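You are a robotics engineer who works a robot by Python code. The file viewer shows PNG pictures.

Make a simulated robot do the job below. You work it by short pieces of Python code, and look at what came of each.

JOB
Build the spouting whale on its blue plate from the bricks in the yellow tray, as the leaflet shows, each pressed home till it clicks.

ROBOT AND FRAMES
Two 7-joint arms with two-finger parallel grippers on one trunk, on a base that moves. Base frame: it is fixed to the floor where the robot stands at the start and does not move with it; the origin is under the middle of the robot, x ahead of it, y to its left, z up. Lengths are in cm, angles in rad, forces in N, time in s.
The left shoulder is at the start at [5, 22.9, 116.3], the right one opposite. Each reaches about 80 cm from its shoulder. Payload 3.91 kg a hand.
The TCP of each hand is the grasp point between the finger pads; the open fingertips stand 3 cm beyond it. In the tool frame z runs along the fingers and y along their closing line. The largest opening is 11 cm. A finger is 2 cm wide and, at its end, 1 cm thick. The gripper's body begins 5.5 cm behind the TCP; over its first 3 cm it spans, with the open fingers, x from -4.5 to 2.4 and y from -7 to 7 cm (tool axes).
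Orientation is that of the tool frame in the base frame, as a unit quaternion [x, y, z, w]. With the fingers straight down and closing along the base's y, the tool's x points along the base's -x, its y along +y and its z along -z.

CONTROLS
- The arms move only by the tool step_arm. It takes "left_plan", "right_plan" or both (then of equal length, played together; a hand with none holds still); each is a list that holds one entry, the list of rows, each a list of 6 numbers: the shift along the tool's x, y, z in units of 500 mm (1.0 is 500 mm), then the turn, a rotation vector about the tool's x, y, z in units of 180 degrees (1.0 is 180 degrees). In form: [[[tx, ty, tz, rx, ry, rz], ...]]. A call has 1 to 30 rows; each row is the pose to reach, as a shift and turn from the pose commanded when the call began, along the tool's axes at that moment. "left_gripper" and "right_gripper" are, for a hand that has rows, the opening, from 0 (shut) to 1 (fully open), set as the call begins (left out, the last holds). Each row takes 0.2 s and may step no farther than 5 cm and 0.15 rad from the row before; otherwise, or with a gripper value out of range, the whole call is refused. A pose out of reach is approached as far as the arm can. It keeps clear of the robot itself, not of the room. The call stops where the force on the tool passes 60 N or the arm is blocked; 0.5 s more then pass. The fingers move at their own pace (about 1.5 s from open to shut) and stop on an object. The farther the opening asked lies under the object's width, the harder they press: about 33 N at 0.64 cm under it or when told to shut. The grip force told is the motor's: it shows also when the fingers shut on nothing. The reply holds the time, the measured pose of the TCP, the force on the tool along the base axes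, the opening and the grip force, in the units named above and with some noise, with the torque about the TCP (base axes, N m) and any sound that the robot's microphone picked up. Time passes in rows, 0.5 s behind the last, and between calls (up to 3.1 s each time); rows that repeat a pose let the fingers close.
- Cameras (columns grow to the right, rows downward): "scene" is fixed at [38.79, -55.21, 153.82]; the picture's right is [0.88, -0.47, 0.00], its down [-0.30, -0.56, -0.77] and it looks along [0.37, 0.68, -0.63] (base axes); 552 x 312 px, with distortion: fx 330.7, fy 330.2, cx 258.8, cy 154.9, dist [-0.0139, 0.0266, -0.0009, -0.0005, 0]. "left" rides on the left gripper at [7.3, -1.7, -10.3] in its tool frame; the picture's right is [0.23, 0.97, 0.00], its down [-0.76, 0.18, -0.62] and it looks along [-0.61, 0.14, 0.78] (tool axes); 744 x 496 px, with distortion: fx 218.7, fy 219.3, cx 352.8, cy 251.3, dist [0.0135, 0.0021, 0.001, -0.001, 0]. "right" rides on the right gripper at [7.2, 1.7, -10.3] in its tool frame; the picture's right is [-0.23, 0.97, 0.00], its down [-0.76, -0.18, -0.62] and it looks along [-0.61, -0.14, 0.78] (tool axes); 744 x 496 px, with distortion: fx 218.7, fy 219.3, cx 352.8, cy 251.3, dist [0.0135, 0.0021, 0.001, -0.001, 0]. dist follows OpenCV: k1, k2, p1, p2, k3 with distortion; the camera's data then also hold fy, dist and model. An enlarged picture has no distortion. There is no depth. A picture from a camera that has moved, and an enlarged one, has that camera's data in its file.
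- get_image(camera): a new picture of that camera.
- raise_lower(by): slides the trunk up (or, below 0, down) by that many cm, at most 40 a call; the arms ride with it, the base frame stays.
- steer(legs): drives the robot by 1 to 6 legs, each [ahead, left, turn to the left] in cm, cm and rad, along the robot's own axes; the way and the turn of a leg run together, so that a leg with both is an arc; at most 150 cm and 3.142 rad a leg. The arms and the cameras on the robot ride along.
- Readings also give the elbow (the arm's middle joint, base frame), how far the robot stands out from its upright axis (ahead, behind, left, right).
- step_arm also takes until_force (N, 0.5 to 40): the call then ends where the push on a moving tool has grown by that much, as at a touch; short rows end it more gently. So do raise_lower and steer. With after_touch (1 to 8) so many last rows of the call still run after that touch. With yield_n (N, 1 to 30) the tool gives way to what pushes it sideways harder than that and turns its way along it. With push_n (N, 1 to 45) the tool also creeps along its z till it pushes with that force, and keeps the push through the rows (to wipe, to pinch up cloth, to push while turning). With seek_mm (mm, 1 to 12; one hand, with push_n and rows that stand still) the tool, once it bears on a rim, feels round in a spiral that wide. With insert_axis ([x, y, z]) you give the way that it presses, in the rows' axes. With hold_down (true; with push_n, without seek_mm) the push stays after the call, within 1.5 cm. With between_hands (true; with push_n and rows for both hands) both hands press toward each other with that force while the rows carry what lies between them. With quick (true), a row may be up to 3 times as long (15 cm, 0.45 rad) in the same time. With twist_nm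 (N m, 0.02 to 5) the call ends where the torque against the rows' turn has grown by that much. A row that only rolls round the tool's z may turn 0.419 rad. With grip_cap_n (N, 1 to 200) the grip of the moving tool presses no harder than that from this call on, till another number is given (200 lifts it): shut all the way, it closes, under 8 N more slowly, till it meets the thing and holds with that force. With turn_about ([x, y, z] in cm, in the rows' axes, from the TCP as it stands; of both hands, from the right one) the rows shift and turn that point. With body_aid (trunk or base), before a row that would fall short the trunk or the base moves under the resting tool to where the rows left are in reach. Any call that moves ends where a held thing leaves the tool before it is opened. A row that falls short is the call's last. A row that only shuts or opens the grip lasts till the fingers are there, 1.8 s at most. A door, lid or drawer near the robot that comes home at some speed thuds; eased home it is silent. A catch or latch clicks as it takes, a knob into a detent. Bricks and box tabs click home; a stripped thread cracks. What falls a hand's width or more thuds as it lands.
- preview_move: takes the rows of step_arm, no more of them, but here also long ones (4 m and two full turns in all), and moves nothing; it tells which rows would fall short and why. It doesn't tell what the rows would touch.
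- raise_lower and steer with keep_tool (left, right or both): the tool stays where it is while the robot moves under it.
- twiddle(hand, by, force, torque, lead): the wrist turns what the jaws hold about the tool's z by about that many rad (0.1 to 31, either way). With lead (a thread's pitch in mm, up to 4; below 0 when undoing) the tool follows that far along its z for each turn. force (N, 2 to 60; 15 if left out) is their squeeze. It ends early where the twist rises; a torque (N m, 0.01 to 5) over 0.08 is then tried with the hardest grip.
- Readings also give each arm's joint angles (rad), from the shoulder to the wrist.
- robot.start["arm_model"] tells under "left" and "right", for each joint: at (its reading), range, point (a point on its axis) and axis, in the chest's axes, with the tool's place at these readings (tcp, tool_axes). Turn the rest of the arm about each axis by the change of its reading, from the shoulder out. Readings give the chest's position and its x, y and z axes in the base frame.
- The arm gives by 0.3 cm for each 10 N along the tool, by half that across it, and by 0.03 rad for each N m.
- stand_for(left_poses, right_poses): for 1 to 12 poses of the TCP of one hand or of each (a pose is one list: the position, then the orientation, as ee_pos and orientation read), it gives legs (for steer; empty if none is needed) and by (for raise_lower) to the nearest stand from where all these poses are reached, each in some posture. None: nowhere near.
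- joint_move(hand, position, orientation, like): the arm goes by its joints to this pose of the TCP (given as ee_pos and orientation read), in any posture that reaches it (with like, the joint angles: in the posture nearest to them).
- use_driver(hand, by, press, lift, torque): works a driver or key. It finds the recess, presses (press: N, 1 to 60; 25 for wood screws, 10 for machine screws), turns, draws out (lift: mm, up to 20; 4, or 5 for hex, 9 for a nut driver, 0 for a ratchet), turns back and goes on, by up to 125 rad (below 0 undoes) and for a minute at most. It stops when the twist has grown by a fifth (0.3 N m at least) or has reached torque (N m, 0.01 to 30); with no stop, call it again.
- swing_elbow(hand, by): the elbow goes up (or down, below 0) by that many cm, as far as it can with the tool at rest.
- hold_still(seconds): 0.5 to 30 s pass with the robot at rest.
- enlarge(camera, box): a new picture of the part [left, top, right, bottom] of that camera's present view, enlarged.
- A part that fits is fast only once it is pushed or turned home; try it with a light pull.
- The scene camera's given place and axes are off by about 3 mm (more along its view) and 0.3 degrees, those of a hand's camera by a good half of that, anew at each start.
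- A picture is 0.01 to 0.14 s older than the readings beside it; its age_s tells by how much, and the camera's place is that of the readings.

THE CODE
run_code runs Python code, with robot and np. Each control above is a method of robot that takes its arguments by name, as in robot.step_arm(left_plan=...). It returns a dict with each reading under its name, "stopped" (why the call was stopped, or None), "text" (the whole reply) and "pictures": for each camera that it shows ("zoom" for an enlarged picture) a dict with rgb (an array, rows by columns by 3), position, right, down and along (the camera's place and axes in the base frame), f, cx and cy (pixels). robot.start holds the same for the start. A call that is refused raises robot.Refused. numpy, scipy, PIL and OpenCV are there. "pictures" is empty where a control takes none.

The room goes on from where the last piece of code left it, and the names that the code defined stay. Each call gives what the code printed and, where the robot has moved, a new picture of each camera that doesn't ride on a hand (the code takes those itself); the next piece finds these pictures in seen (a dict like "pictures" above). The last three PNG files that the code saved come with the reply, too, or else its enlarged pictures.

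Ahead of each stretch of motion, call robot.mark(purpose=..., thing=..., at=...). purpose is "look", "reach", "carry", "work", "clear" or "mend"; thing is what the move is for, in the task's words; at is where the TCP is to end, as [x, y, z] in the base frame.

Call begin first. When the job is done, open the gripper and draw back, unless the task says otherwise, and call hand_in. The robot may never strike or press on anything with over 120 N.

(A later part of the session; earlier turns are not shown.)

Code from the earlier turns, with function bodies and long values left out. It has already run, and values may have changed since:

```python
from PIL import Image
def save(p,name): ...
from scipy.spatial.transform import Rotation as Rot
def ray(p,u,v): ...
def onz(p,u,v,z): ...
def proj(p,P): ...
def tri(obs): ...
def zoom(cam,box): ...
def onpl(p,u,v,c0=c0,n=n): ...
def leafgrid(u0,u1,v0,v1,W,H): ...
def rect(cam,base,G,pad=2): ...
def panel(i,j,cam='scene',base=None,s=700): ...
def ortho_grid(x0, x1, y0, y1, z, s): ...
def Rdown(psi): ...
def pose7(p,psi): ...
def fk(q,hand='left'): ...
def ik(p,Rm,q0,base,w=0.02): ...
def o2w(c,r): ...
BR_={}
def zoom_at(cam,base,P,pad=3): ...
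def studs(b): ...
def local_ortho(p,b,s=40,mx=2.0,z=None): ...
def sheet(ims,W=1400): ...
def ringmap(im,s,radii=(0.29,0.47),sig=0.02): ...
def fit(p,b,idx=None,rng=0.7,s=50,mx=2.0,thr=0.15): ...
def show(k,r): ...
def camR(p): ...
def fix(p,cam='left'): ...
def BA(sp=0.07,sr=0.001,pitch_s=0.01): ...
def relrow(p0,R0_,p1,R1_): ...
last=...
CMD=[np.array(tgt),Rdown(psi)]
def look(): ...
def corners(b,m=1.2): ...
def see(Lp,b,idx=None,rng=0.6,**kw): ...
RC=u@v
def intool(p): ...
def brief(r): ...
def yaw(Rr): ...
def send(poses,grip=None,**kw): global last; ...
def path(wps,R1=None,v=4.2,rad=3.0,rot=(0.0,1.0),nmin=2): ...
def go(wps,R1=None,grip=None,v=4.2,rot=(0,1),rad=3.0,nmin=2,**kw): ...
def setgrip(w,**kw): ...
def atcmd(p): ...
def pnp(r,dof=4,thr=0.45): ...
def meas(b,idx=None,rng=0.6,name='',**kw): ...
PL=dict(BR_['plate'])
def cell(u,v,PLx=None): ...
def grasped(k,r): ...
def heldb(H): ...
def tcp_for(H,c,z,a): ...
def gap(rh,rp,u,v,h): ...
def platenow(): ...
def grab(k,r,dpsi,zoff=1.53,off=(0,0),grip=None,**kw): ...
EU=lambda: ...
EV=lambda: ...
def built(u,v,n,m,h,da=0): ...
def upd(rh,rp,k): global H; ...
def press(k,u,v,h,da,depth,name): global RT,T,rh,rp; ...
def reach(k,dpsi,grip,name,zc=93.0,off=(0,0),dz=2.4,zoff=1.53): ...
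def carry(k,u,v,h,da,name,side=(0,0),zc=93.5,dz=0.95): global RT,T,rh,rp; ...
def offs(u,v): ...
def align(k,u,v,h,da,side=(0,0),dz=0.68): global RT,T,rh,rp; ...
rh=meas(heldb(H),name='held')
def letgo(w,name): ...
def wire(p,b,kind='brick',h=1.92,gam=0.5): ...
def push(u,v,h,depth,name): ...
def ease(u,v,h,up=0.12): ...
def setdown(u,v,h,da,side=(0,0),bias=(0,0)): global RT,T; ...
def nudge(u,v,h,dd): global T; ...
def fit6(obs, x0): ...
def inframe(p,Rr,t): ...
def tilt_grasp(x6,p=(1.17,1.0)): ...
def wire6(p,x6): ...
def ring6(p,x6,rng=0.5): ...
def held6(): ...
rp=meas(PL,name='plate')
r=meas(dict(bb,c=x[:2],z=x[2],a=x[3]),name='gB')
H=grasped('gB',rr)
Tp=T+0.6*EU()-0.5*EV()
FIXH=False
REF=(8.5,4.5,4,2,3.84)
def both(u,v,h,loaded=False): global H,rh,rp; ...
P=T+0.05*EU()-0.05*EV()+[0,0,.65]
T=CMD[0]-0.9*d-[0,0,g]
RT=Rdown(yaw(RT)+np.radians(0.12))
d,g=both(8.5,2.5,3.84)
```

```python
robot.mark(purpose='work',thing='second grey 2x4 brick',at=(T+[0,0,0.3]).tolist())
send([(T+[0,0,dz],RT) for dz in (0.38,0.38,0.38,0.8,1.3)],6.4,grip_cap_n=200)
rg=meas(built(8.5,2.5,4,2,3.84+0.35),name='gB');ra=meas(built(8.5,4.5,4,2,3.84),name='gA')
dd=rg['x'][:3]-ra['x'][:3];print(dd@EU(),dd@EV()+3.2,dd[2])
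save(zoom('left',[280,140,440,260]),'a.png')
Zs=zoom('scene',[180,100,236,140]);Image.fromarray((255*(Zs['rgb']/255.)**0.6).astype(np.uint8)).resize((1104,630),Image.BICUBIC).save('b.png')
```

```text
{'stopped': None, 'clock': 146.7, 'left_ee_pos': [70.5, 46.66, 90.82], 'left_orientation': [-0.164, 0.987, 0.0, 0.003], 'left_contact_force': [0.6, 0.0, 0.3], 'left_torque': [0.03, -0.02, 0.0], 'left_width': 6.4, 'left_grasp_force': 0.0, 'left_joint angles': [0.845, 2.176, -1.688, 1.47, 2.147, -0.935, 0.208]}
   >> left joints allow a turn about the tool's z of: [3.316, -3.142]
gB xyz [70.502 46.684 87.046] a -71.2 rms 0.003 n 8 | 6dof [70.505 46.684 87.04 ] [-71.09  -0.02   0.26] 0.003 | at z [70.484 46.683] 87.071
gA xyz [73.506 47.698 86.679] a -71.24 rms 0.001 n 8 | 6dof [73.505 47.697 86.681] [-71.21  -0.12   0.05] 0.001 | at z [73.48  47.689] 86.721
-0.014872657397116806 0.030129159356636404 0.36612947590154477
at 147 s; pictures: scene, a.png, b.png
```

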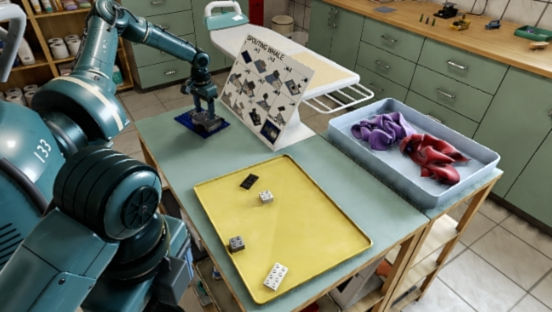

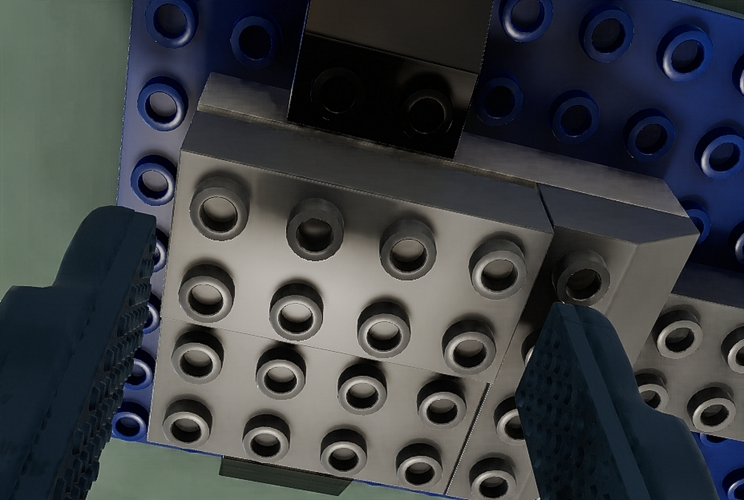

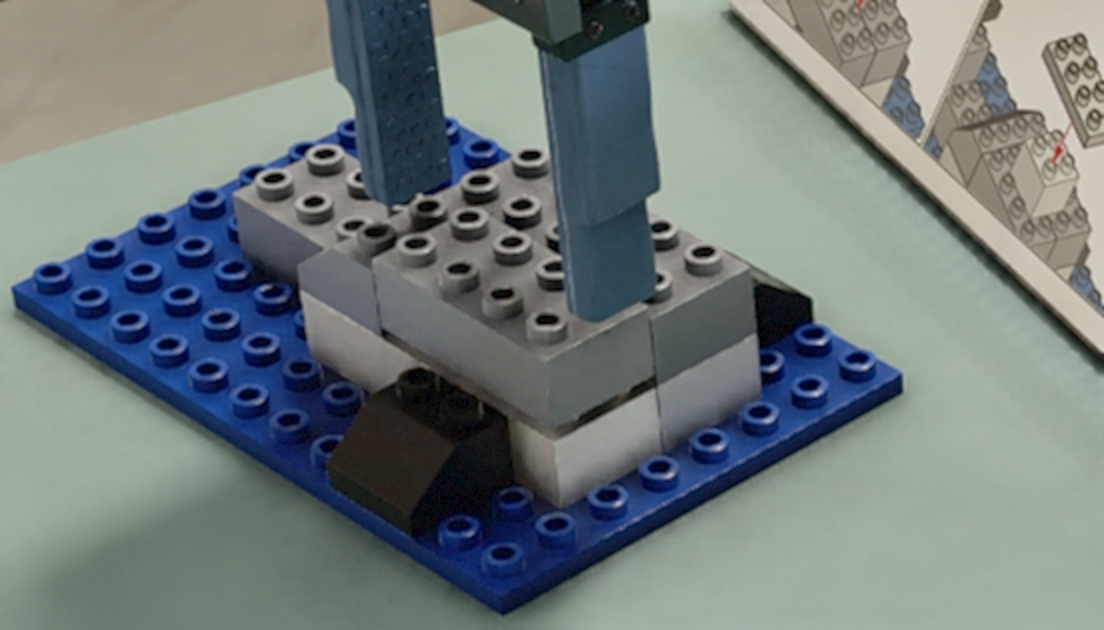

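```python
T=np.array([*rg['x'][:2],ra['x'][2]+3.2]);print(T,CMD[0])
z0=CMD[0][2]-T[2]
res=send([(T+[0,0,dz],RT) for dz in (z0,z0-.05,z0-.12,z0-.2,0.62,0.42,0.2,-0.05,-0.3,-0.55,-0.8,-1.05)],4.0)
rg=meas(built(8.5,2.5,4,2,3.84-1.05),name='gB');ra=meas(built(8.5,4.5,4,2,3.84-1.05),name='gA')
dd=rg['x'][:3]-ra['x'][:3];print(dd@EU(),dd@EV()+3.2,dd[2])
save(zoom('left',[280,140,440,260]),'a.png')
Zs=zoom('scene',[180,100,236,140]);Image.fromarray((255*(Zs['rgb']/255.)**0.6).astype(np.uint8)).resize((1104,630),Image.BICUBIC).save('b.png')
```

```text
[70.50244612 46.68389527 89.87940159] [70.52063951 46.62735121 90.91312496]
{'stopped': None, 'clock': 149.8, 'left_ee_pos': [70.58, 46.78, 89.92], 'left_orientation': [-0.164, 0.986, 0.001, 0.007], 'left_contact_force': [-0.3, -0.3, 23.2], 'left_torque': [0.07, 0.13, -0.06], 'left_width': 4.01, 'left_grasp_force': 0.0, 'left_joint angles': [0.859, 2.152, -1.721, 1.454, 2.147, -0.908, 0.204]}
   >> left joints allow a turn about the tool's z of: [3.316, -3.142]
   >> heard: click
gB xyz [70.381 46.635 85.64 ] a -71.46 rms 0.004 n 4 | 6dof [70.381 46.636 85.639] [-71.74   0.31  -1.17] 0.002 | at z [70.361 46.625] 85.671
gA xyz [73.497 47.698 85.459] a -71.33 rms 0.004 n 6 | 6dof [73.5   47.699 85.454] [-71.18  -0.28   0.31] 0.003 | at z [73.353 47.624] 85.671
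-0.005149361905457392 -0.09298424292904128 0.1814298517239905
at 150 s; pictures: scene, a.png, b.png
```

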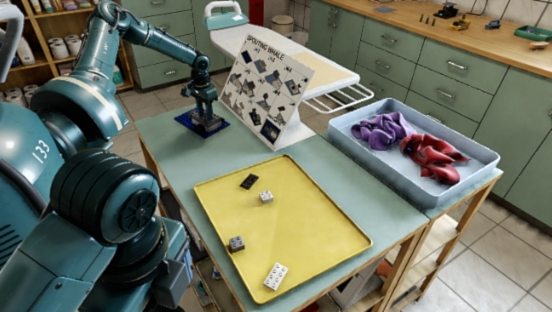

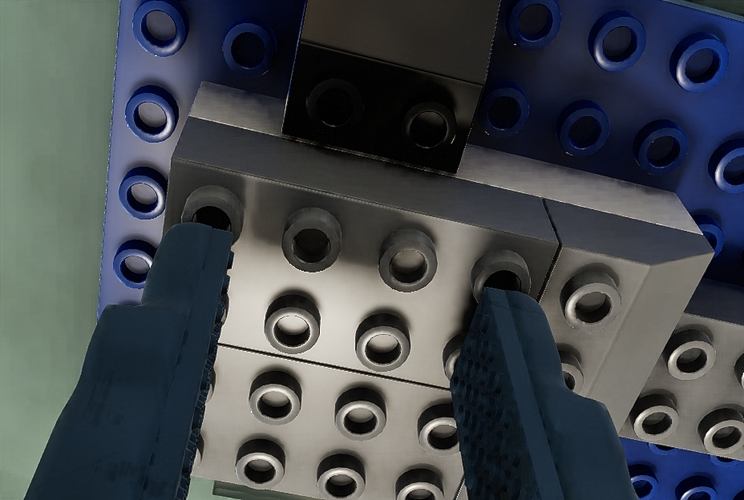

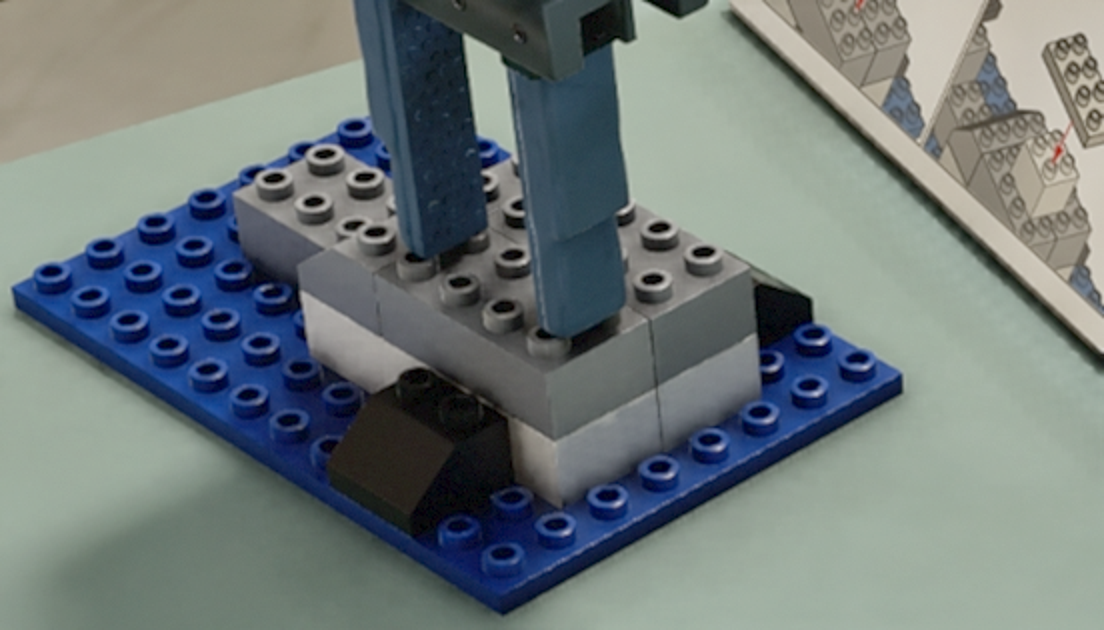

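```python
_send=send
def send(poses,grip=None,**kw):
    if len(poses)>12:
        pv=robot.preview_move(left_plan=[[relrow(*CMD,*q) for q in poses]])['text']
        assert 'every row' in pv,pv
    return _send(poses,grip,**kw)
REF=None
robot.mark(purpose='clear',thing='second grey 2x4 brick',at=(T+[0,0,1.5]).tolist())
send([(T+[0,0,dz],RT) for dz in (-0.2,1.5)])
rg=meas(built(8.5,2.5,4,2,3.84),name='gB');ra=meas(built(8.5,4.5,4,2,3.84),name='gA');rp=meas(PL,name='plate')
dd=rg['x'][:3]-ra['x'][:3];print(dd@EU(),dd@EV()+3.2,dd[2]);assert dd[2]<0.1
PL.update(c=rp['x'][:2].copy(),z=82.82,a=rp['x'][3])
r=reach('g22',np.pi/2,4.6,'grey 2x2 brick',zc=94)
sheet([look()['rgb'],r['vis']],1500).save('a.png')
```

```text
{'stopped': None, 'clock': 150.7, 'left_ee_pos': [70.58, 46.63, 91.3], 'left_orientation': [-0.163, 0.987, -0.001, 0.003], 'left_contact_force': [-0.5, -0.5, -0.3], 'left_torque': [0.01, -0.01, -0.02], 'left_width': 4.01, 'left_grasp_force': 0.1, 'left_joint angles': [0.843, 2.183, -1.677, 1.473, 2.143, -0.948, 0.209]}
   >> left joints allow a turn about the tool's z of: [3.316, -3.142]
gB xyz [70.428 46.728 86.748] a -71.28 rms 0.005 n 6 | 6dof [70.431 46.731 86.741] [-71.3    0.65   0.01] 0.004 | at z [70.436 46.731] 86.721
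gA xyz [73.508 47.782 86.627] a -71.26 rms 0.005 n 6 | 6dof [73.528 47.793 86.592] [-70.98   0.21   0.65] 0.003 | at z [73.453 47.749] 86.721
plate xyz [70.389 51.789 82.85 ] a -71.26 rms 0.011 n 35 | 6dof [70.388 51.776 82.858] [-71.25  -0.44  -0.  ] 0.006 | at z [70.375 51.773] 82.881
-0.0022517912772375506 -0.055939826544654014 0.12134123111600559
Traceback (most recent call last):
  File "code64", line 11, in <module>
    dd=rg['x'][:3]-ra['x'][:3];print(dd@EU(),dd@EV()+3.2,dd[2]);assert dd[2]<0.1
                                                                       ^^^^^^^^^
AssertionError
at 151 s; pictures: scene, 412_zoom.png, 413_zoom.png, 414_zoom.png
```

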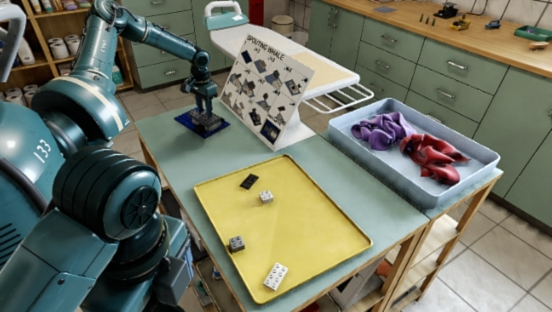

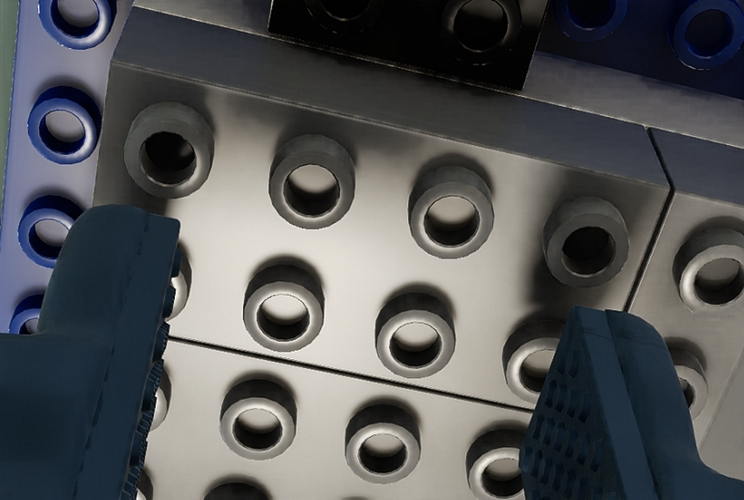

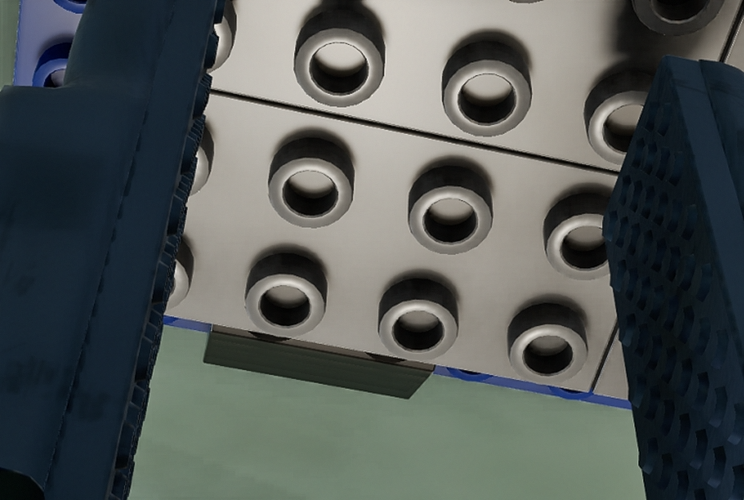

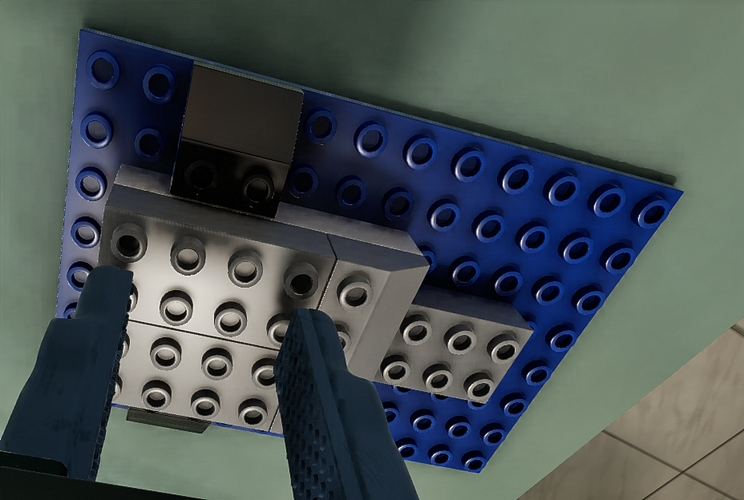

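```python
PL.update(c=rp['x'][:2].copy()+[0.03,-0.1],z=82.82,a=rp['x'][3])
r=reach('g22',np.pi/2,4.6,'grey 2x2 brick',zc=94)
sheet([look()['rgb'],r['vis']],1500).save('a.png')
```

```text
{'stopped': None, 'clock': 154.6, 'left_ee_pos': [58.05, -7.41, 88.14], 'left_orientation': [0.038, 0.999, 0.0, 0.003], 'left_contact_force': [0.8, 0.0, -0.2], 'left_torque': [0.01, 0.0, -0.02], 'left_width': 4.61, 'left_grasp_force': 0.0, 'left_joint angles': [0.714, 0.96, -0.881, 2.131, 1.148, -1.751, 1.696]}
   >> left joints allow a turn about the tool's z of: [4.712, -1.396]
g22 xyz [58.111 -7.174 84.71 ] a -94.79 rms 0.002 n 4 | 6dof [58.111 -7.174 84.711] [-94.78  -0.02   0.02] 0.001 | at z [58.229 -7.15 ] 84.488
at 155 s; pictures: scene, a.png
```

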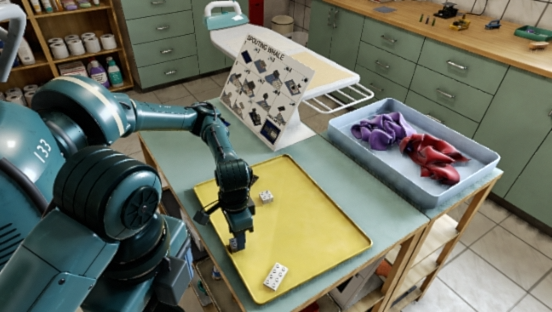

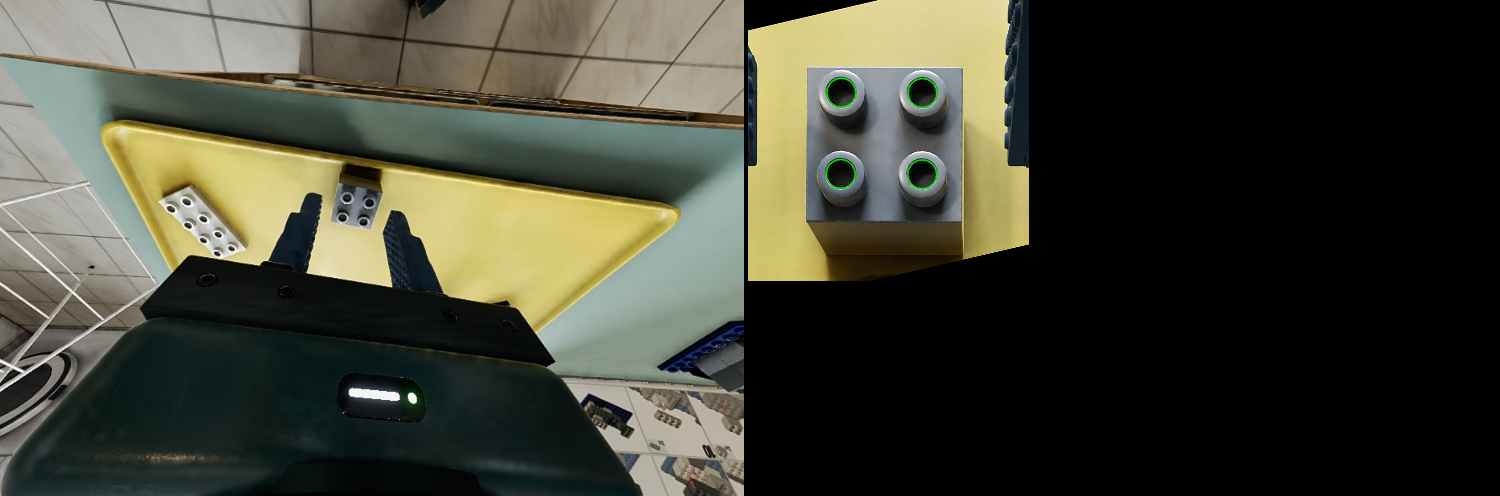

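```python
H=grab('g22',r,np.pi/2,zoff=1.55);FIXH=True
carry('g22',1.5,3.5,3.84,0,'grey 2x2 brick',zc=95.5,dz=0.9)
print(grasped('g22',rh))
```

```text
{'stopped': None, 'clock': 155.5, 'left_ee_pos': [58.18, -7.21, 86.07], 'left_orientation': [0.042, 0.999, 0.001, 0.003], 'left_contact_force': [-0.9, 0.3, 0.1], 'left_torque': [-0.05, -0.01, -0.01], 'left_width': 4.61, 'left_grasp_force': 0.0, 'left_joint angles': [0.675, 0.962, -0.904, 2.108, 1.101, -1.7, 1.67]}
   >> left joints allow a turn about the tool's z of: [4.712, -1.571]
{'stopped': None, 'clock': 156.3, 'left_ee_pos': [58.19, -7.2, 86.07], 'left_orientation': [0.042, 0.999, 0.001, 0.003], 'left_contact_force': [-1.2, -0.1, 0.3], 'left_torque': [-0.01, 0.0, 0.03], 'left_width': 3.02, 'left_grasp_force': 32.9, 'left_joint angles': [0.675, 0.962, -0.904, 2.108, 1.101, -1.7, 1.67]}
   >> left_mean force: [-0.02, 0.24, -0.06]
   >> left joints allow a turn about the tool's z of: [4.712, -1.571]
held xyz [58.096 -7.143 84.65 ] a -94.8 rms 0.001 n 4 | 6dof [58.09  -7.144 84.661] [-94.81  -0.19  -0.09] 0.001 | at z [58.053 -7.149] 84.71
{'k': 'g22', 't': array([0.0179053 , 0.02941903, 1.61047672]), 'da': np.float64(-1.571067268489189)}
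[68.39 57.73 88.27] 18.75279644333751
{'stopped': None, 'clock': 161.2, 'left_ee_pos': [68.46, 57.81, 89.14], 'left_orientation': [-0.161, 0.987, 0.0, 0.004], 'left_contact_force': [0.0, 0.1, -0.7], 'left_torque': [0.01, 0.03, 0.02], 'left_width': 3.02, 'left_grasp_force': 32.7, 'left_joint angles': [1.189, 2.131, -1.969, 1.047, 2.168, -1.08, -0.15]}
   >> left joints allow a turn about the tool's z of: [2.967, -3.316]
held xyz [68.35  57.743 87.548] a -71.51 rms 0.003 n 4 | 6dof [68.364 57.753 87.519] [-71.68   0.68  -0.48] 0.001 | at z [68.344 57.743] 87.56
plate xyz [70.41  51.672 82.925] a -70.99 rms 0.011 n 27 | 6dof [70.409 51.673 82.893] [-71.01  -0.59   0.01] 0.005 | at z [70.453 51.661] 82.82
   offset u,v [-0.011  0.03 ] gap 0.782 turn -0.53
{'k': 'g22', 't': array([0.03177044, 0.0275006 , 1.62295068]), 'da': np.float64(-1.5754552545566238)}
at 161 s; pictures: scene, a.png
```

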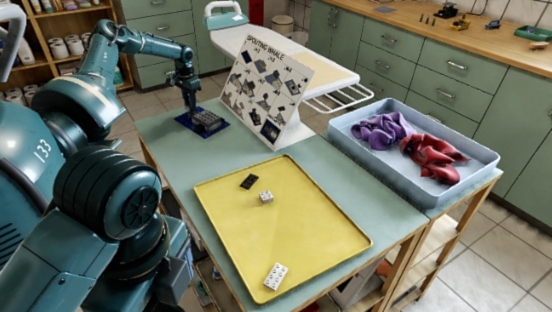

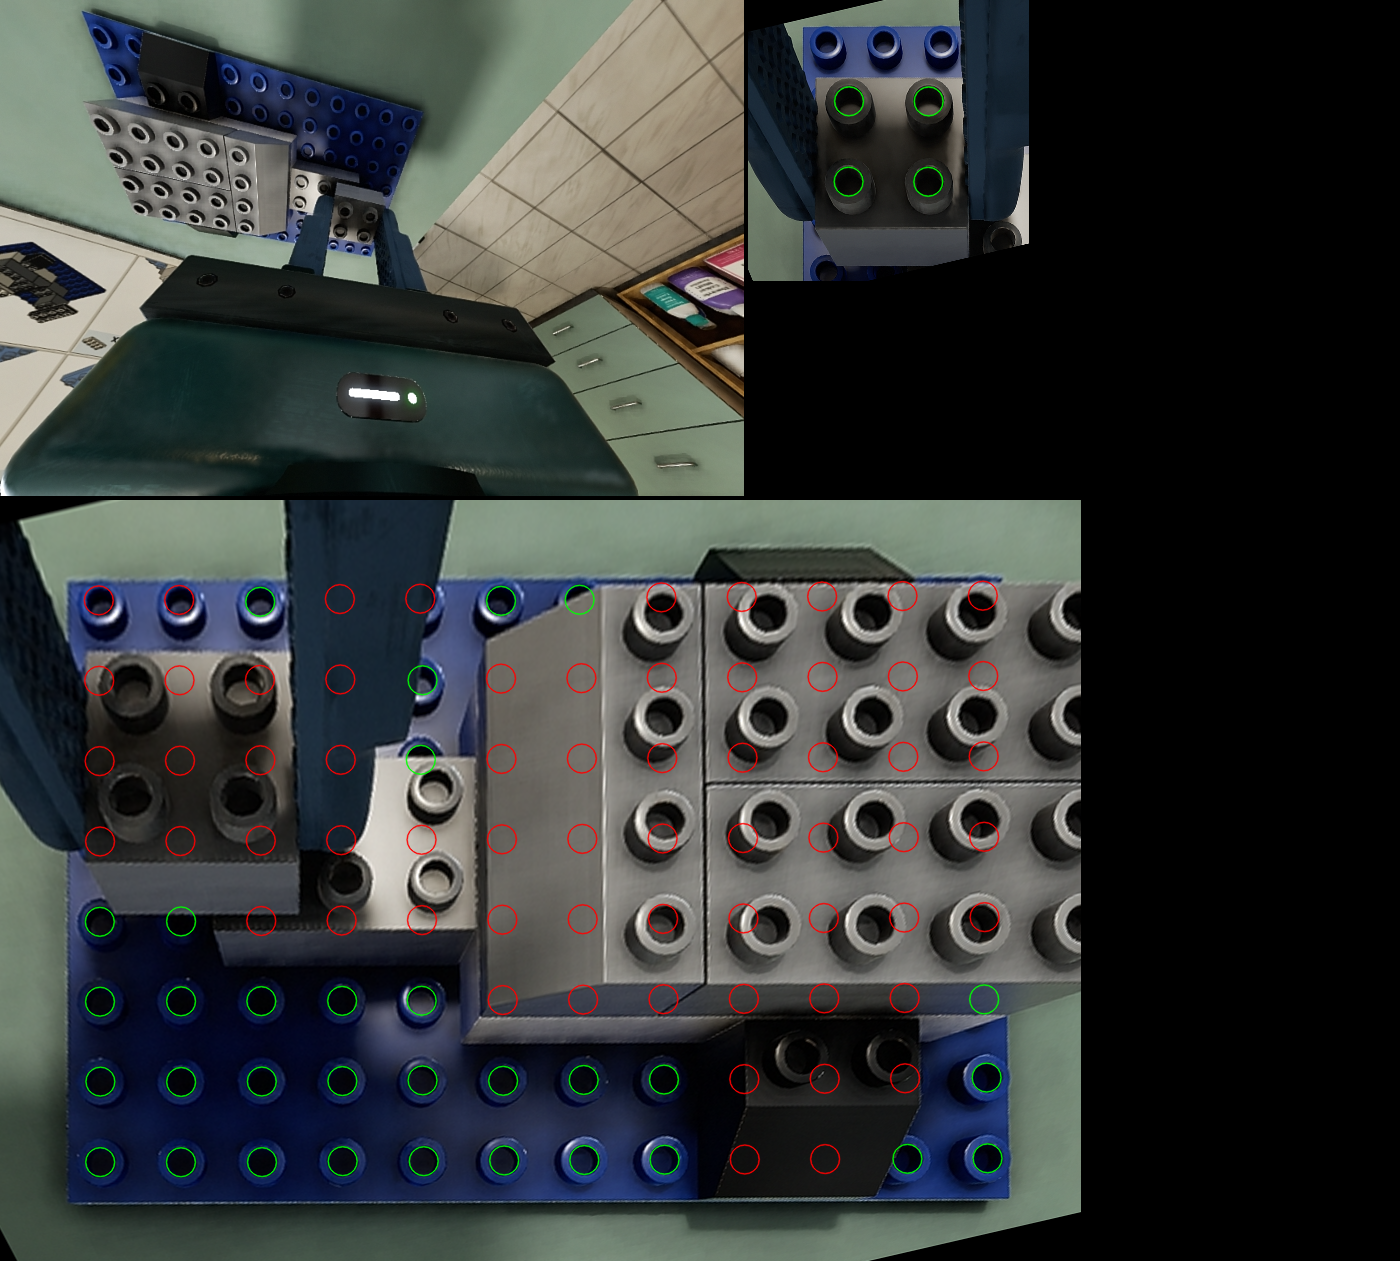

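```python
def resync():
    Lr=robot.get_image(camera='left')['pictures']['left'];Rm=Rot.from_matrix(camR(Lr)@RC.T)
    e=(Rm*CMD[1].inv()).as_rotvec();e2=(Rot.from_quat(last['left_orientation'])*CMD[1].inv()).as_rotvec();print('tilt',np.degrees(e).round(2),np.degrees(e2).round(2))
    e=0.5*(e+e2);e[2]=0;CMD[1]=Rot.from_rotvec(e)*CMD[1]
resync()
REF=(8,3.5,5,4,3.84);both(1.5,3.5,3.84);REF=None;both(1.5,3.5,3.84)
d,g=setdown(1.5,3.5,3.84,0,side=(0,0.02),bias=(0,0.02))
assert np.linalg.norm(d)<0.05 or g<0.36
ck,g=push(1.5,3.5,3.84,0.35,'grey 2x2 brick');print(ck,g)
```

```text
tilt [ 0.19 -0.47 -0.2 ] [ 0.07 -0.45 -0.22]
held xyz [68.347 57.736 87.574] a -71.43 rms 0.002 n 4 | 6dof [68.359 57.745 87.55 ] [-71.55   0.56  -0.32] 0.001 | at z [68.357 57.747] 87.56
   in-hand [0.051 0.023 1.596]
plate xyz [70.46  51.687 82.892] a -71.0 rms 0.006 n 29 | 6dof [70.46  51.687 82.89 ] [-71.01  -0.14  -0.04] 0.005 | at z [70.503 51.68 ] 82.82
   offset u,v [-0.015  0.004] gap 0.828 turn -0.26
ref xyz [71.754 47.917 86.757] a -71.03 rms 0.003 n 20 | 6dof [71.756 47.916 86.754] [-71.07  -0.11  -0.08] 0.003 | at z [71.774 47.907] 86.732
   offset u,v [-0.001  0.006] gap 0.803 turn -0.25
held xyz [68.355 57.744 87.556] a -71.53 rms 0.003 n 4 | 6dof [68.374 57.757 87.52 ] [-71.73   0.87  -0.57] 0.001 | at z [68.357 57.747] 87.56
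   in-hand [0.04  0.028 1.614]
plate xyz [70.46  51.687 82.893] a -71.0 rms 0.006 n 29 | 6dof [70.46  51.688 82.891] [-71.02  -0.15  -0.05] 0.005 | at z [70.502 51.679] 82.82
   offset u,v [-0.015  0.004] gap 0.827 turn -0.26
{'stopped': None, 'clock': 162.0, 'left_ee_pos': [68.54, 57.75, 88.92], 'left_orientation': [-0.165, 0.986, -0.002, -0.003], 'left_contact_force': [0.0, 1.1, -0.5], 'left_torque': [0.0, 0.0, -0.02], 'left_width': 3.02, 'left_grasp_force': 32.9, 'left_joint angles': [1.196, 2.117, -1.979, 1.028, 2.173, -1.094, -0.148]}
   >> left joints allow a turn about the tool's z of: [2.967, -3.316]
held xyz [68.379 57.734 87.292] a -71.34 rms 0.003 n 4 | 6dof [68.395 57.745 87.26 ] [-71.48   0.73  -0.38] 0.002 | at z [68.377 57.738] 87.293
   in-hand [0.037 0.025 1.611]
plate xyz [70.395 51.747 82.851] a -71.2 rms 0.006 n 29 | 6dof [70.395 51.746 82.852] [-71.19   0.12   0.04] 0.005 | at z [70.372 51.753] 82.893
   offset u,v [0.078 0.04 ] gap 0.601 turn 0.2
{'stopped': None, 'clock': 162.7, 'left_ee_pos': [68.37, 57.7, 88.8], 'left_orientation': [-0.165, 0.986, -0.001, -0.001], 'left_contact_force': [0.2, 0.1, 4.8], 'left_torque': [-0.04, -0.06, -0.01], 'left_width': 3.02, 'left_grasp_force': 32.9, 'left_joint angles': [1.204, 2.117, -1.99, 1.026, 2.175, -1.087, -0.152]}
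   >> left joints allow a turn about the tool's z of: [2.967, -3.316]
held xyz [68.352 57.784 86.904] a -71.31 rms 0.003 n 4 | 6dof [68.368 57.795 86.87 ] [-71.42   0.73  -0.29] 0.002 | at z [68.346 57.785] 86.911
   in-hand [0.033 0.026 1.618]
plate xyz [70.433 51.737 82.635] a -71.28 rms 0.008 n 30 | 6dof [70.433 51.737 82.634] [-71.27  -0.06   0.05] 0.008 | at z [70.326 51.766] 82.851
   offset u,v [ 0.002 -0.016] gap 0.436 turn 0.27
{'stopped': None, 'clock': 163.4, 'left_ee_pos': [68.45, 57.75, 88.24], 'left_orientation': [-0.166, 0.986, -0.002, 0.0], 'left_contact_force': [-0.5, -0.3, 7.5], 'left_torque': [-0.05, -0.05, 0.01], 'left_width': 3.02, 'left_grasp_force': 33.0, 'left_joint angles': [1.218, 2.112, -2.007, 1.019, 2.178, -1.08, -0.155]}
   >> left joints allow a turn about the tool's z of: [2.793, -3.316]
   >> heard: click
held xyz [68.345 57.782 86.346] a -71.4 rms 0.004 n 4 | 6dof [68.363 57.794 86.309] [-71.58   0.87  -0.54] 0.003 | at z [68.346 57.785] 86.341
   in-hand [0.04  0.026 1.606]
plate xyz [70.39  51.702 82.501] a -71.1 rms 0.01 n 31 | 6dof [70.389 51.7   82.501] [-71.08  -0.09   0.16] 0.009 | at z [70.365 51.707] 82.563
   offset u,v [-0.018  0.056] gap -0.0 turn 0.1
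True -0.00020592823873855082
at 163 s; pictures: scene, a.png
```

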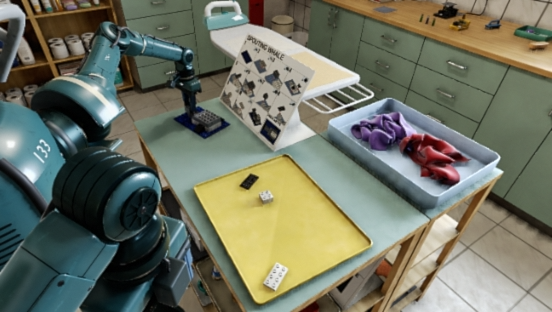

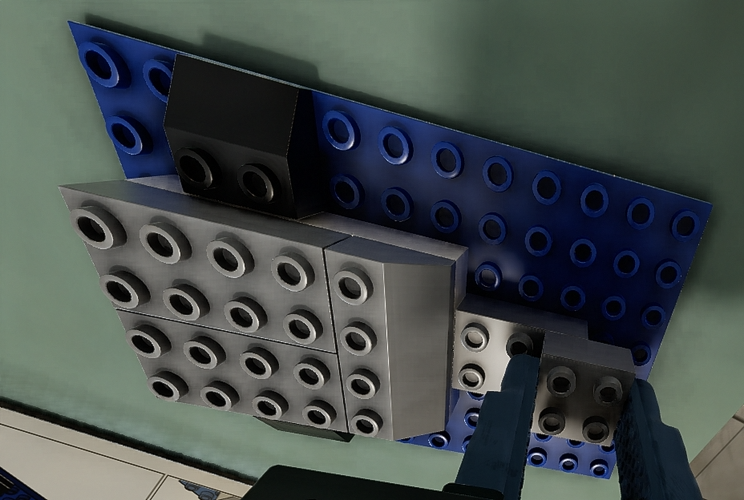

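```python
g=ease(1.5,3.5,3.84,0.04);assert g<0.08
letgo(4.2,'grey 2x2 brick')
rb=meas(built(1.5,3.5,2,2,3.84),name='g22');rp=meas(PL,name='plate');gap(rb,rp,1.5,3.5,3.84)
r=reach('kp',-np.pi/2,7.8,'black 2x4 plate',zc=96,off=(0,-0.55),zoff=2.26,dz=1.6)
rw=meas(BR_['w22'],name='w22')
sheet([look()['rgb'],r['vis'],wire(r['p'],dict(r['b'],c=r['x'][:2],z=r['x'][2],a=r['x'][3]),h=.64)],1500).save('a.png')
```

```text
{'stopped': None, 'clock': 164.0, 'left_ee_pos': [68.48, 57.76, 88.24], 'left_orientation': [-0.166, 0.986, 0.0, -0.002], 'left_contact_force': [-0.6, -0.1, 0.0], 'left_torque': [0.01, -0.04, 0.0], 'left_width': 3.02, 'left_grasp_force': 32.5, 'left_joint angles': [1.213, 2.114, -2.004, 1.025, 2.175, -1.08, -0.152]}
   >> left joints allow a turn about the tool's z of: [2.967, -3.316]
held xyz [68.345 57.782 86.735] a -71.35 rms 0.004 n 4 | 6dof [68.363 57.794 86.7  ] [-71.51   0.81  -0.42] 0.003 | at z [68.346 57.785] 86.731
   in-hand [0.04  0.026 1.606]
plate xyz [70.393 51.696 82.897] a -71.06 rms 0.008 n 32 | 6dof [70.393 51.695 82.896] [-71.06  -0.01   0.03] 0.008 | at z [70.419 51.686] 82.851
   offset u,v [-0.025  0.06 ] gap -0.005 turn 0.06
{'stopped': None, 'clock': 164.6, 'left_ee_pos': [68.47, 57.77, 88.25], 'left_orientation': [-0.166, 0.986, 0.0, -0.002], 'left_contact_force': [-1.5, -0.1, -0.3], 'left_torque': [0.0, 0.02, 0.02], 'left_width': 4.21, 'left_grasp_force': 0.0, 'left_joint angles': [1.213, 2.114, -2.004, 1.025, 2.173, -1.08, -0.152]}
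   >> left joints allow a turn about the tool's z of: [2.967, -3.316]
g22 xyz [68.349 57.77  86.7  ] a -71.09 rms 0.002 n 4 | 6dof [68.352 57.772 86.695] [-71.16   0.16  -0.25] 0.002 | at z [68.354 57.762] 86.691
plate xyz [70.408 51.69  82.85 ] a -71.05 rms 0.007 n 30 | 6dof [70.407 51.69  82.85 ] [-71.05  -0.08   0.03] 0.007 | at z [70.419 51.683] 82.851
   offset u,v [-0.019  0.028] gap 0.01 turn -0.04
{'stopped': None, 'clock': 168.3, 'left_ee_pos': [72.03, 11.8, 87.03], 'left_orientation': [0.489, 0.872, -0.001, 0.0], 'left_contact_force': [0.6, 0.6, 0.3], 'left_torque': [-0.01, 0.01, -0.01], 'left_width': 7.86, 'left_grasp_force': 0.1, 'left_joint angles': [0.752, 1.637, -1.126, 1.918, 1.489, -1.206, 0.089]}
   >> left joints allow a turn about the tool's z of: [2.967, -2.793]
kp xyz [71.454 12.416 83.182] a 31.09 rms 0.003 n 8 | 6dof [71.457 12.413 83.172] [31.08 -0.64  0.01] 0.002 | at z [71.449 12.421] 83.209
w22 xyz [71.826  3.289 84.488] a -85.39 rms 0.0 n 1 | 6dof [71.875  3.343 84.488] [-89.08   0.    -0.  ] 0.0 | at z [71.856  3.268] 84.488
at 168 s; pictures: scene, a.png
```

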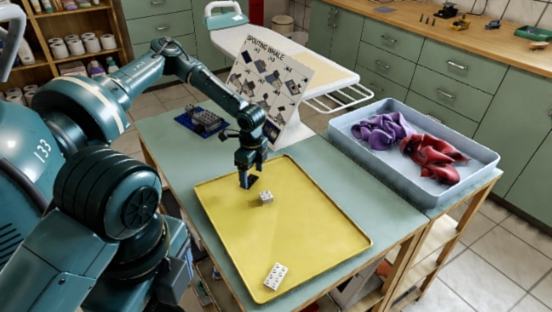

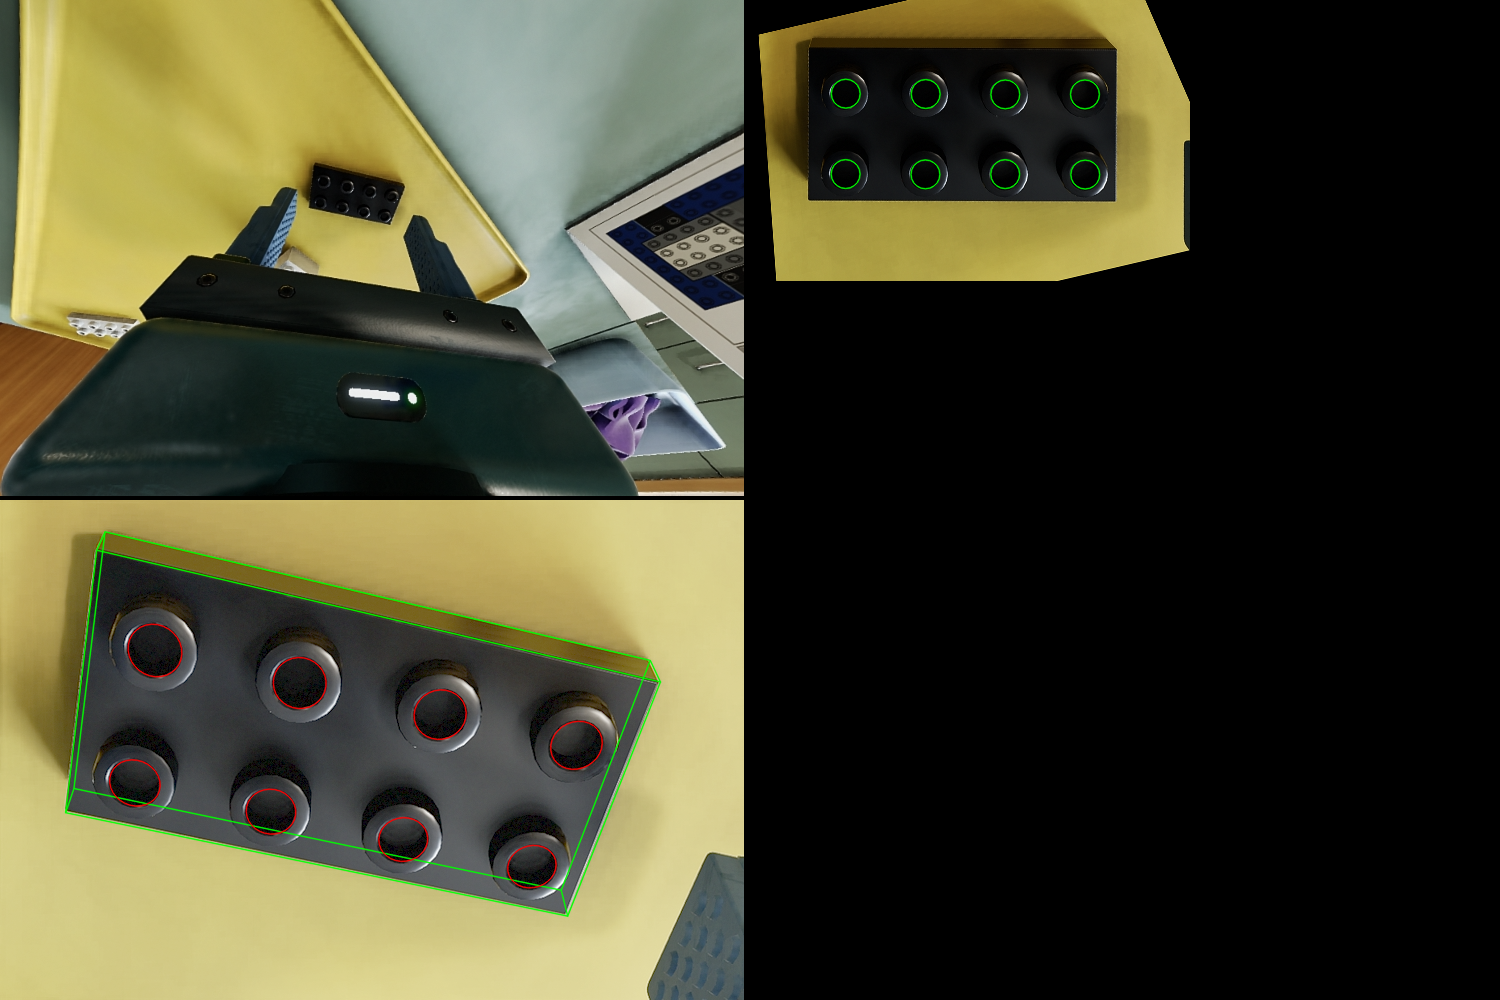

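```python
H=grab('kp',r,-np.pi/2,zoff=2.26,off=(0,-0.55));FIXH=True
assert 6.1<last['left_width']<6.45 and H['t'][2]<2.42
carry('kp',0.5,3.5,4.48,np.pi/2,'black 2x4 plate',zc=96,dz=0.9)
print(grasped('kp',rh))
```

```text
{'stopped': None, 'clock': 169.2, 'left_ee_pos': [71.72, 11.84, 85.32], 'left_orientation': [0.489, 0.872, -0.002, -0.001], 'left_contact_force': [-0.2, 0.3, 0.0], 'left_torque': [0.04, 0.05, -0.01], 'left_width': 7.86, 'left_grasp_force': 0.0, 'left_joint angles': [0.73, 1.618, -1.147, 1.904, 1.466, -1.166, 0.096]}
   >> left joints allow a turn about the tool's z of: [2.967, -2.793]
{'stopped': None, 'clock': 170.3, 'left_ee_pos': [71.69, 11.86, 85.32], 'left_orientation': [0.494, 0.87, -0.001, 0.0], 'left_contact_force': [-0.2, 0.8, 0.0], 'left_torque': [0.0, -0.03, -0.01], 'left_width': 6.29, 'left_grasp_force': 33.0, 'left_joint angles': [0.728, 1.62, -1.147, 1.904, 1.466, -1.164, 0.087]}
   >> left_mean force: [0.2, -0.05, 0.15]
   >> left joints allow a turn about the tool's z of: [2.967, -2.793]
held xyz [71.49  12.419 83.198] a 31.37 rms 0.005 n 8 | 6dof [71.495 12.416 83.188] [31.21 -1.1   0.31] 0.003 | at z [71.497 12.413] 83.182
{'k': 'kp', 't': array([0.53368155, 0.03165674, 2.24405486]), 'da': np.float64(1.5756055221153116)}
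[67.94 58.75 89.58] -71.33788984303064
{'stopped': None, 'clock': 174.2, 'left_ee_pos': [68.08, 58.73, 90.39], 'left_orientation': [0.582, 0.813, -0.001, 0.0], 'left_contact_force': [1.4, 0.4, -0.1], 'left_torque': [-0.02, 0.01, 0.01], 'left_width': 6.29, 'left_grasp_force': 32.9, 'left_joint angles': [1.293, 2.164, -1.918, 1.009, 2.04, -1.187, -1.714]}
   >> left joints allow a turn about the tool's z of: [1.222, -4.887]
held xyz [67.771 59.281 88.26 ] a 18.88 rms 0.004 n 8 | 6dof [67.774 59.276 88.248] [18.88 -0.69 -0.05] 0.003 | at z [67.778 59.269] 88.231
plate xyz [70.265 51.623 82.868] a -71.19 rms 0.01 n 21 | 6dof [70.259 51.634 82.863] [-71.2    0.07   0.44] 0.005 | at z [70.273 51.621] 82.851
   offset u,v [-0.053  0.108] gap 0.912 turn 0.07
{'k': 'kp', 't': array([0.55915362, 0.01310154, 2.2151587 ]), 'da': np.float64(1.5745121521010614)}
at 174 s; pictures: scene, a.png
```

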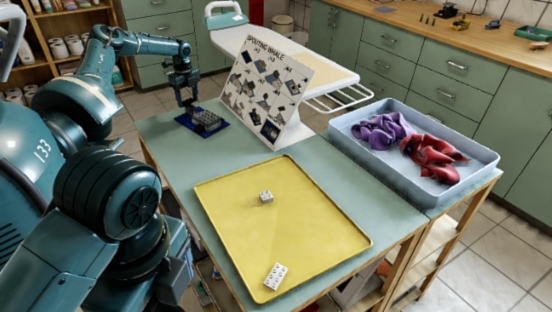

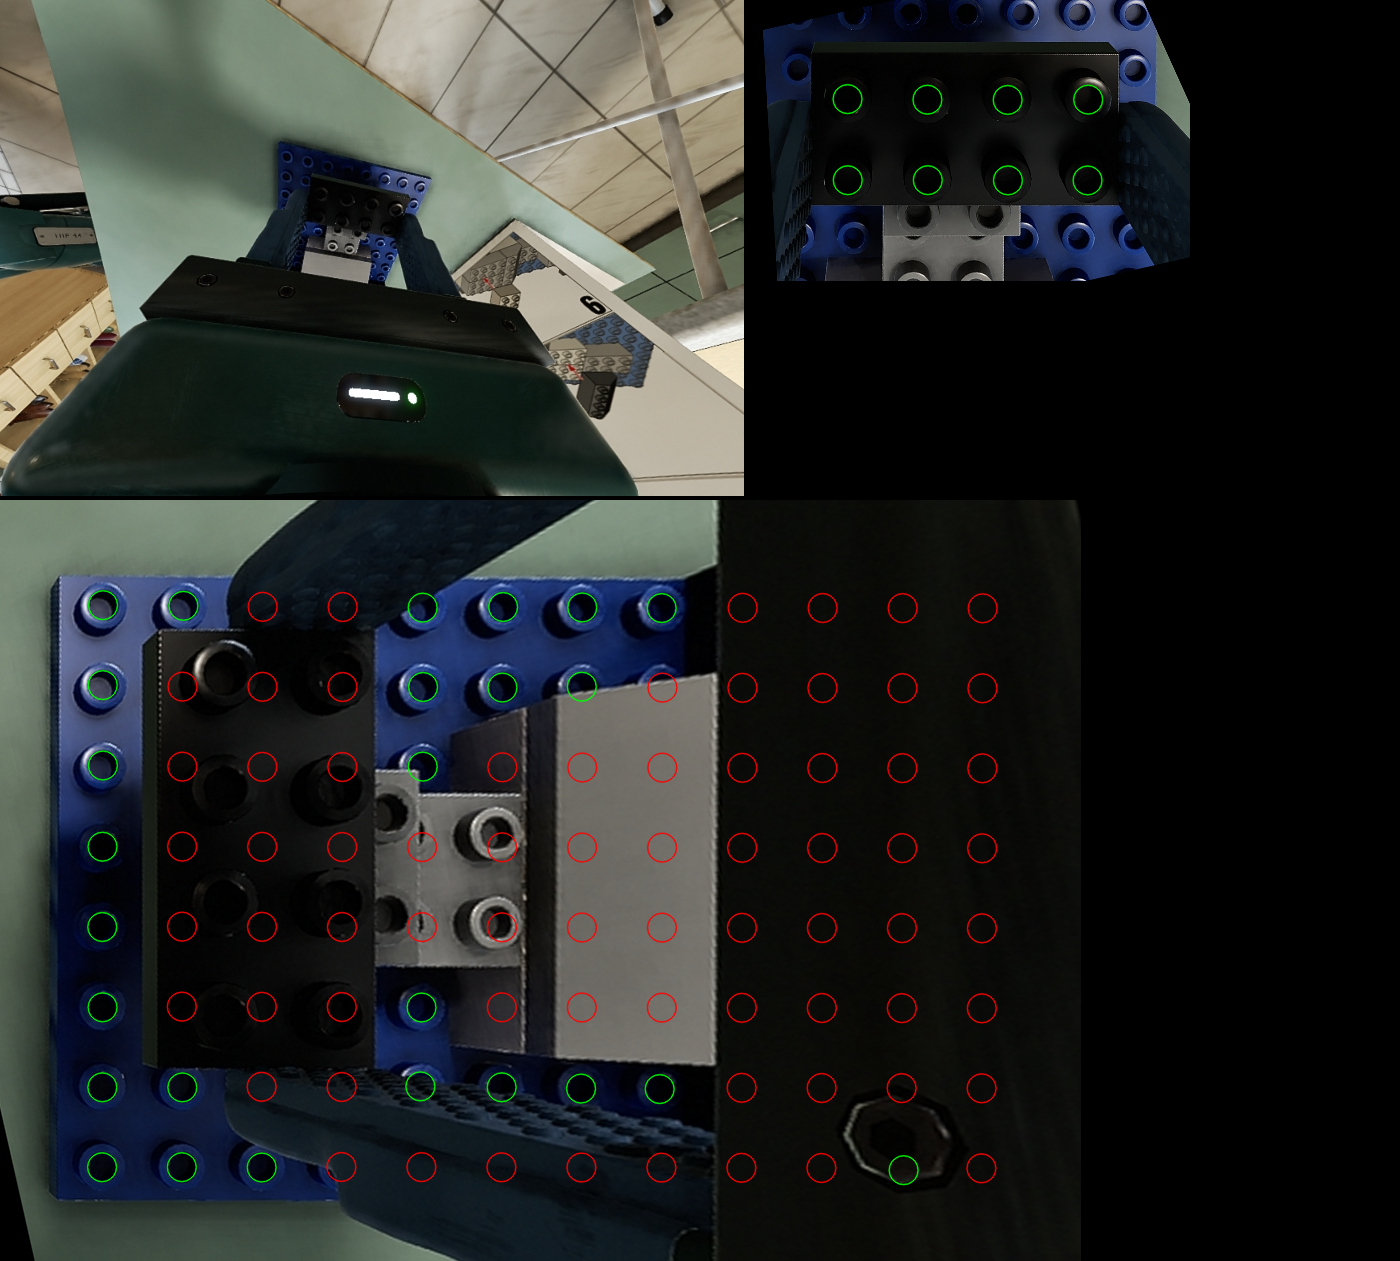

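```python
H['t']=0.5*(H['t']+grasped('kp',rh)['t'])
d,g=setdown(0.5,3.5,4.48,np.pi/2,side=(0.02,0.01),bias=(0.02,0.01))
Zs=zoom('scene',[172,96,222,132]);Image.fromarray((255*(Zs['rgb']/255.)**0.6).astype(np.uint8)).resize((1104,630),Image.BICUBIC).save('b.png')
```

```text
{'stopped': None, 'clock': 175.1, 'left_ee_pos': [68.0, 58.69, 89.98], 'left_orientation': [0.582, 0.813, -0.001, 0.0], 'left_contact_force': [1.1, -0.5, -0.2], 'left_torque': [-0.01, -0.03, -0.01], 'left_width': 6.29, 'left_grasp_force': 32.6, 'left_joint angles': [1.3, 2.166, -1.929, 1.018, 2.039, -1.178, -1.71]}
   >> left joints allow a turn about the tool's z of: [1.222, -4.887]
held xyz [67.69  59.189 87.922] a 18.75 rms 0.005 n 8 | 6dof [67.693 59.186 87.914] [18.72 -0.52  0.02] 0.004 | at z [67.702 59.18 ] 87.908
   in-hand [0.558 0.014 2.216]
plate xyz [70.311 51.619 82.92 ] a -71.34 rms 0.01 n 21 | 6dof [70.306 51.629 82.913] [-71.32   0.14   0.41] 0.005 | at z [70.331 51.59 ] 82.868
   offset u,v [ 0.002 -0.053] gap 0.508 turn 0.15
{'stopped': None, 'clock': 176.0, 'left_ee_pos': [68.06, 58.67, 89.7], 'left_orientation': [0.582, 0.813, -0.001, 0.0], 'left_contact_force': [0.3, -0.3, 1.1], 'left_torque': [0.01, 0.03, 0.01], 'left_width': 6.29, 'left_grasp_force': 33.2, 'left_joint angles': [1.307, 2.159, -1.937, 1.007, 2.039, -1.176, -1.714]}
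   >> left joints allow a turn about the tool's z of: [1.222, -4.887]
held xyz [67.738 59.189 87.628] a 18.76 rms 0.004 n 8 | 6dof [67.74  59.185 87.62 ] [18.78 -0.41 -0.06] 0.004 | at z [67.748 59.182] 87.62
   in-hand [0.556 0.015 2.221]
plate xyz [70.271 51.596 82.813] a -71.54 rms 0.009 n 21 | 6dof [70.267 51.604 82.809] [-71.52   0.15   0.34] 0.005 | at z [70.239 51.682] 82.92
   offset u,v [0.005 0.009] gap 0.326 turn 0.35
at 176 s; pictures: scene, b.png
```

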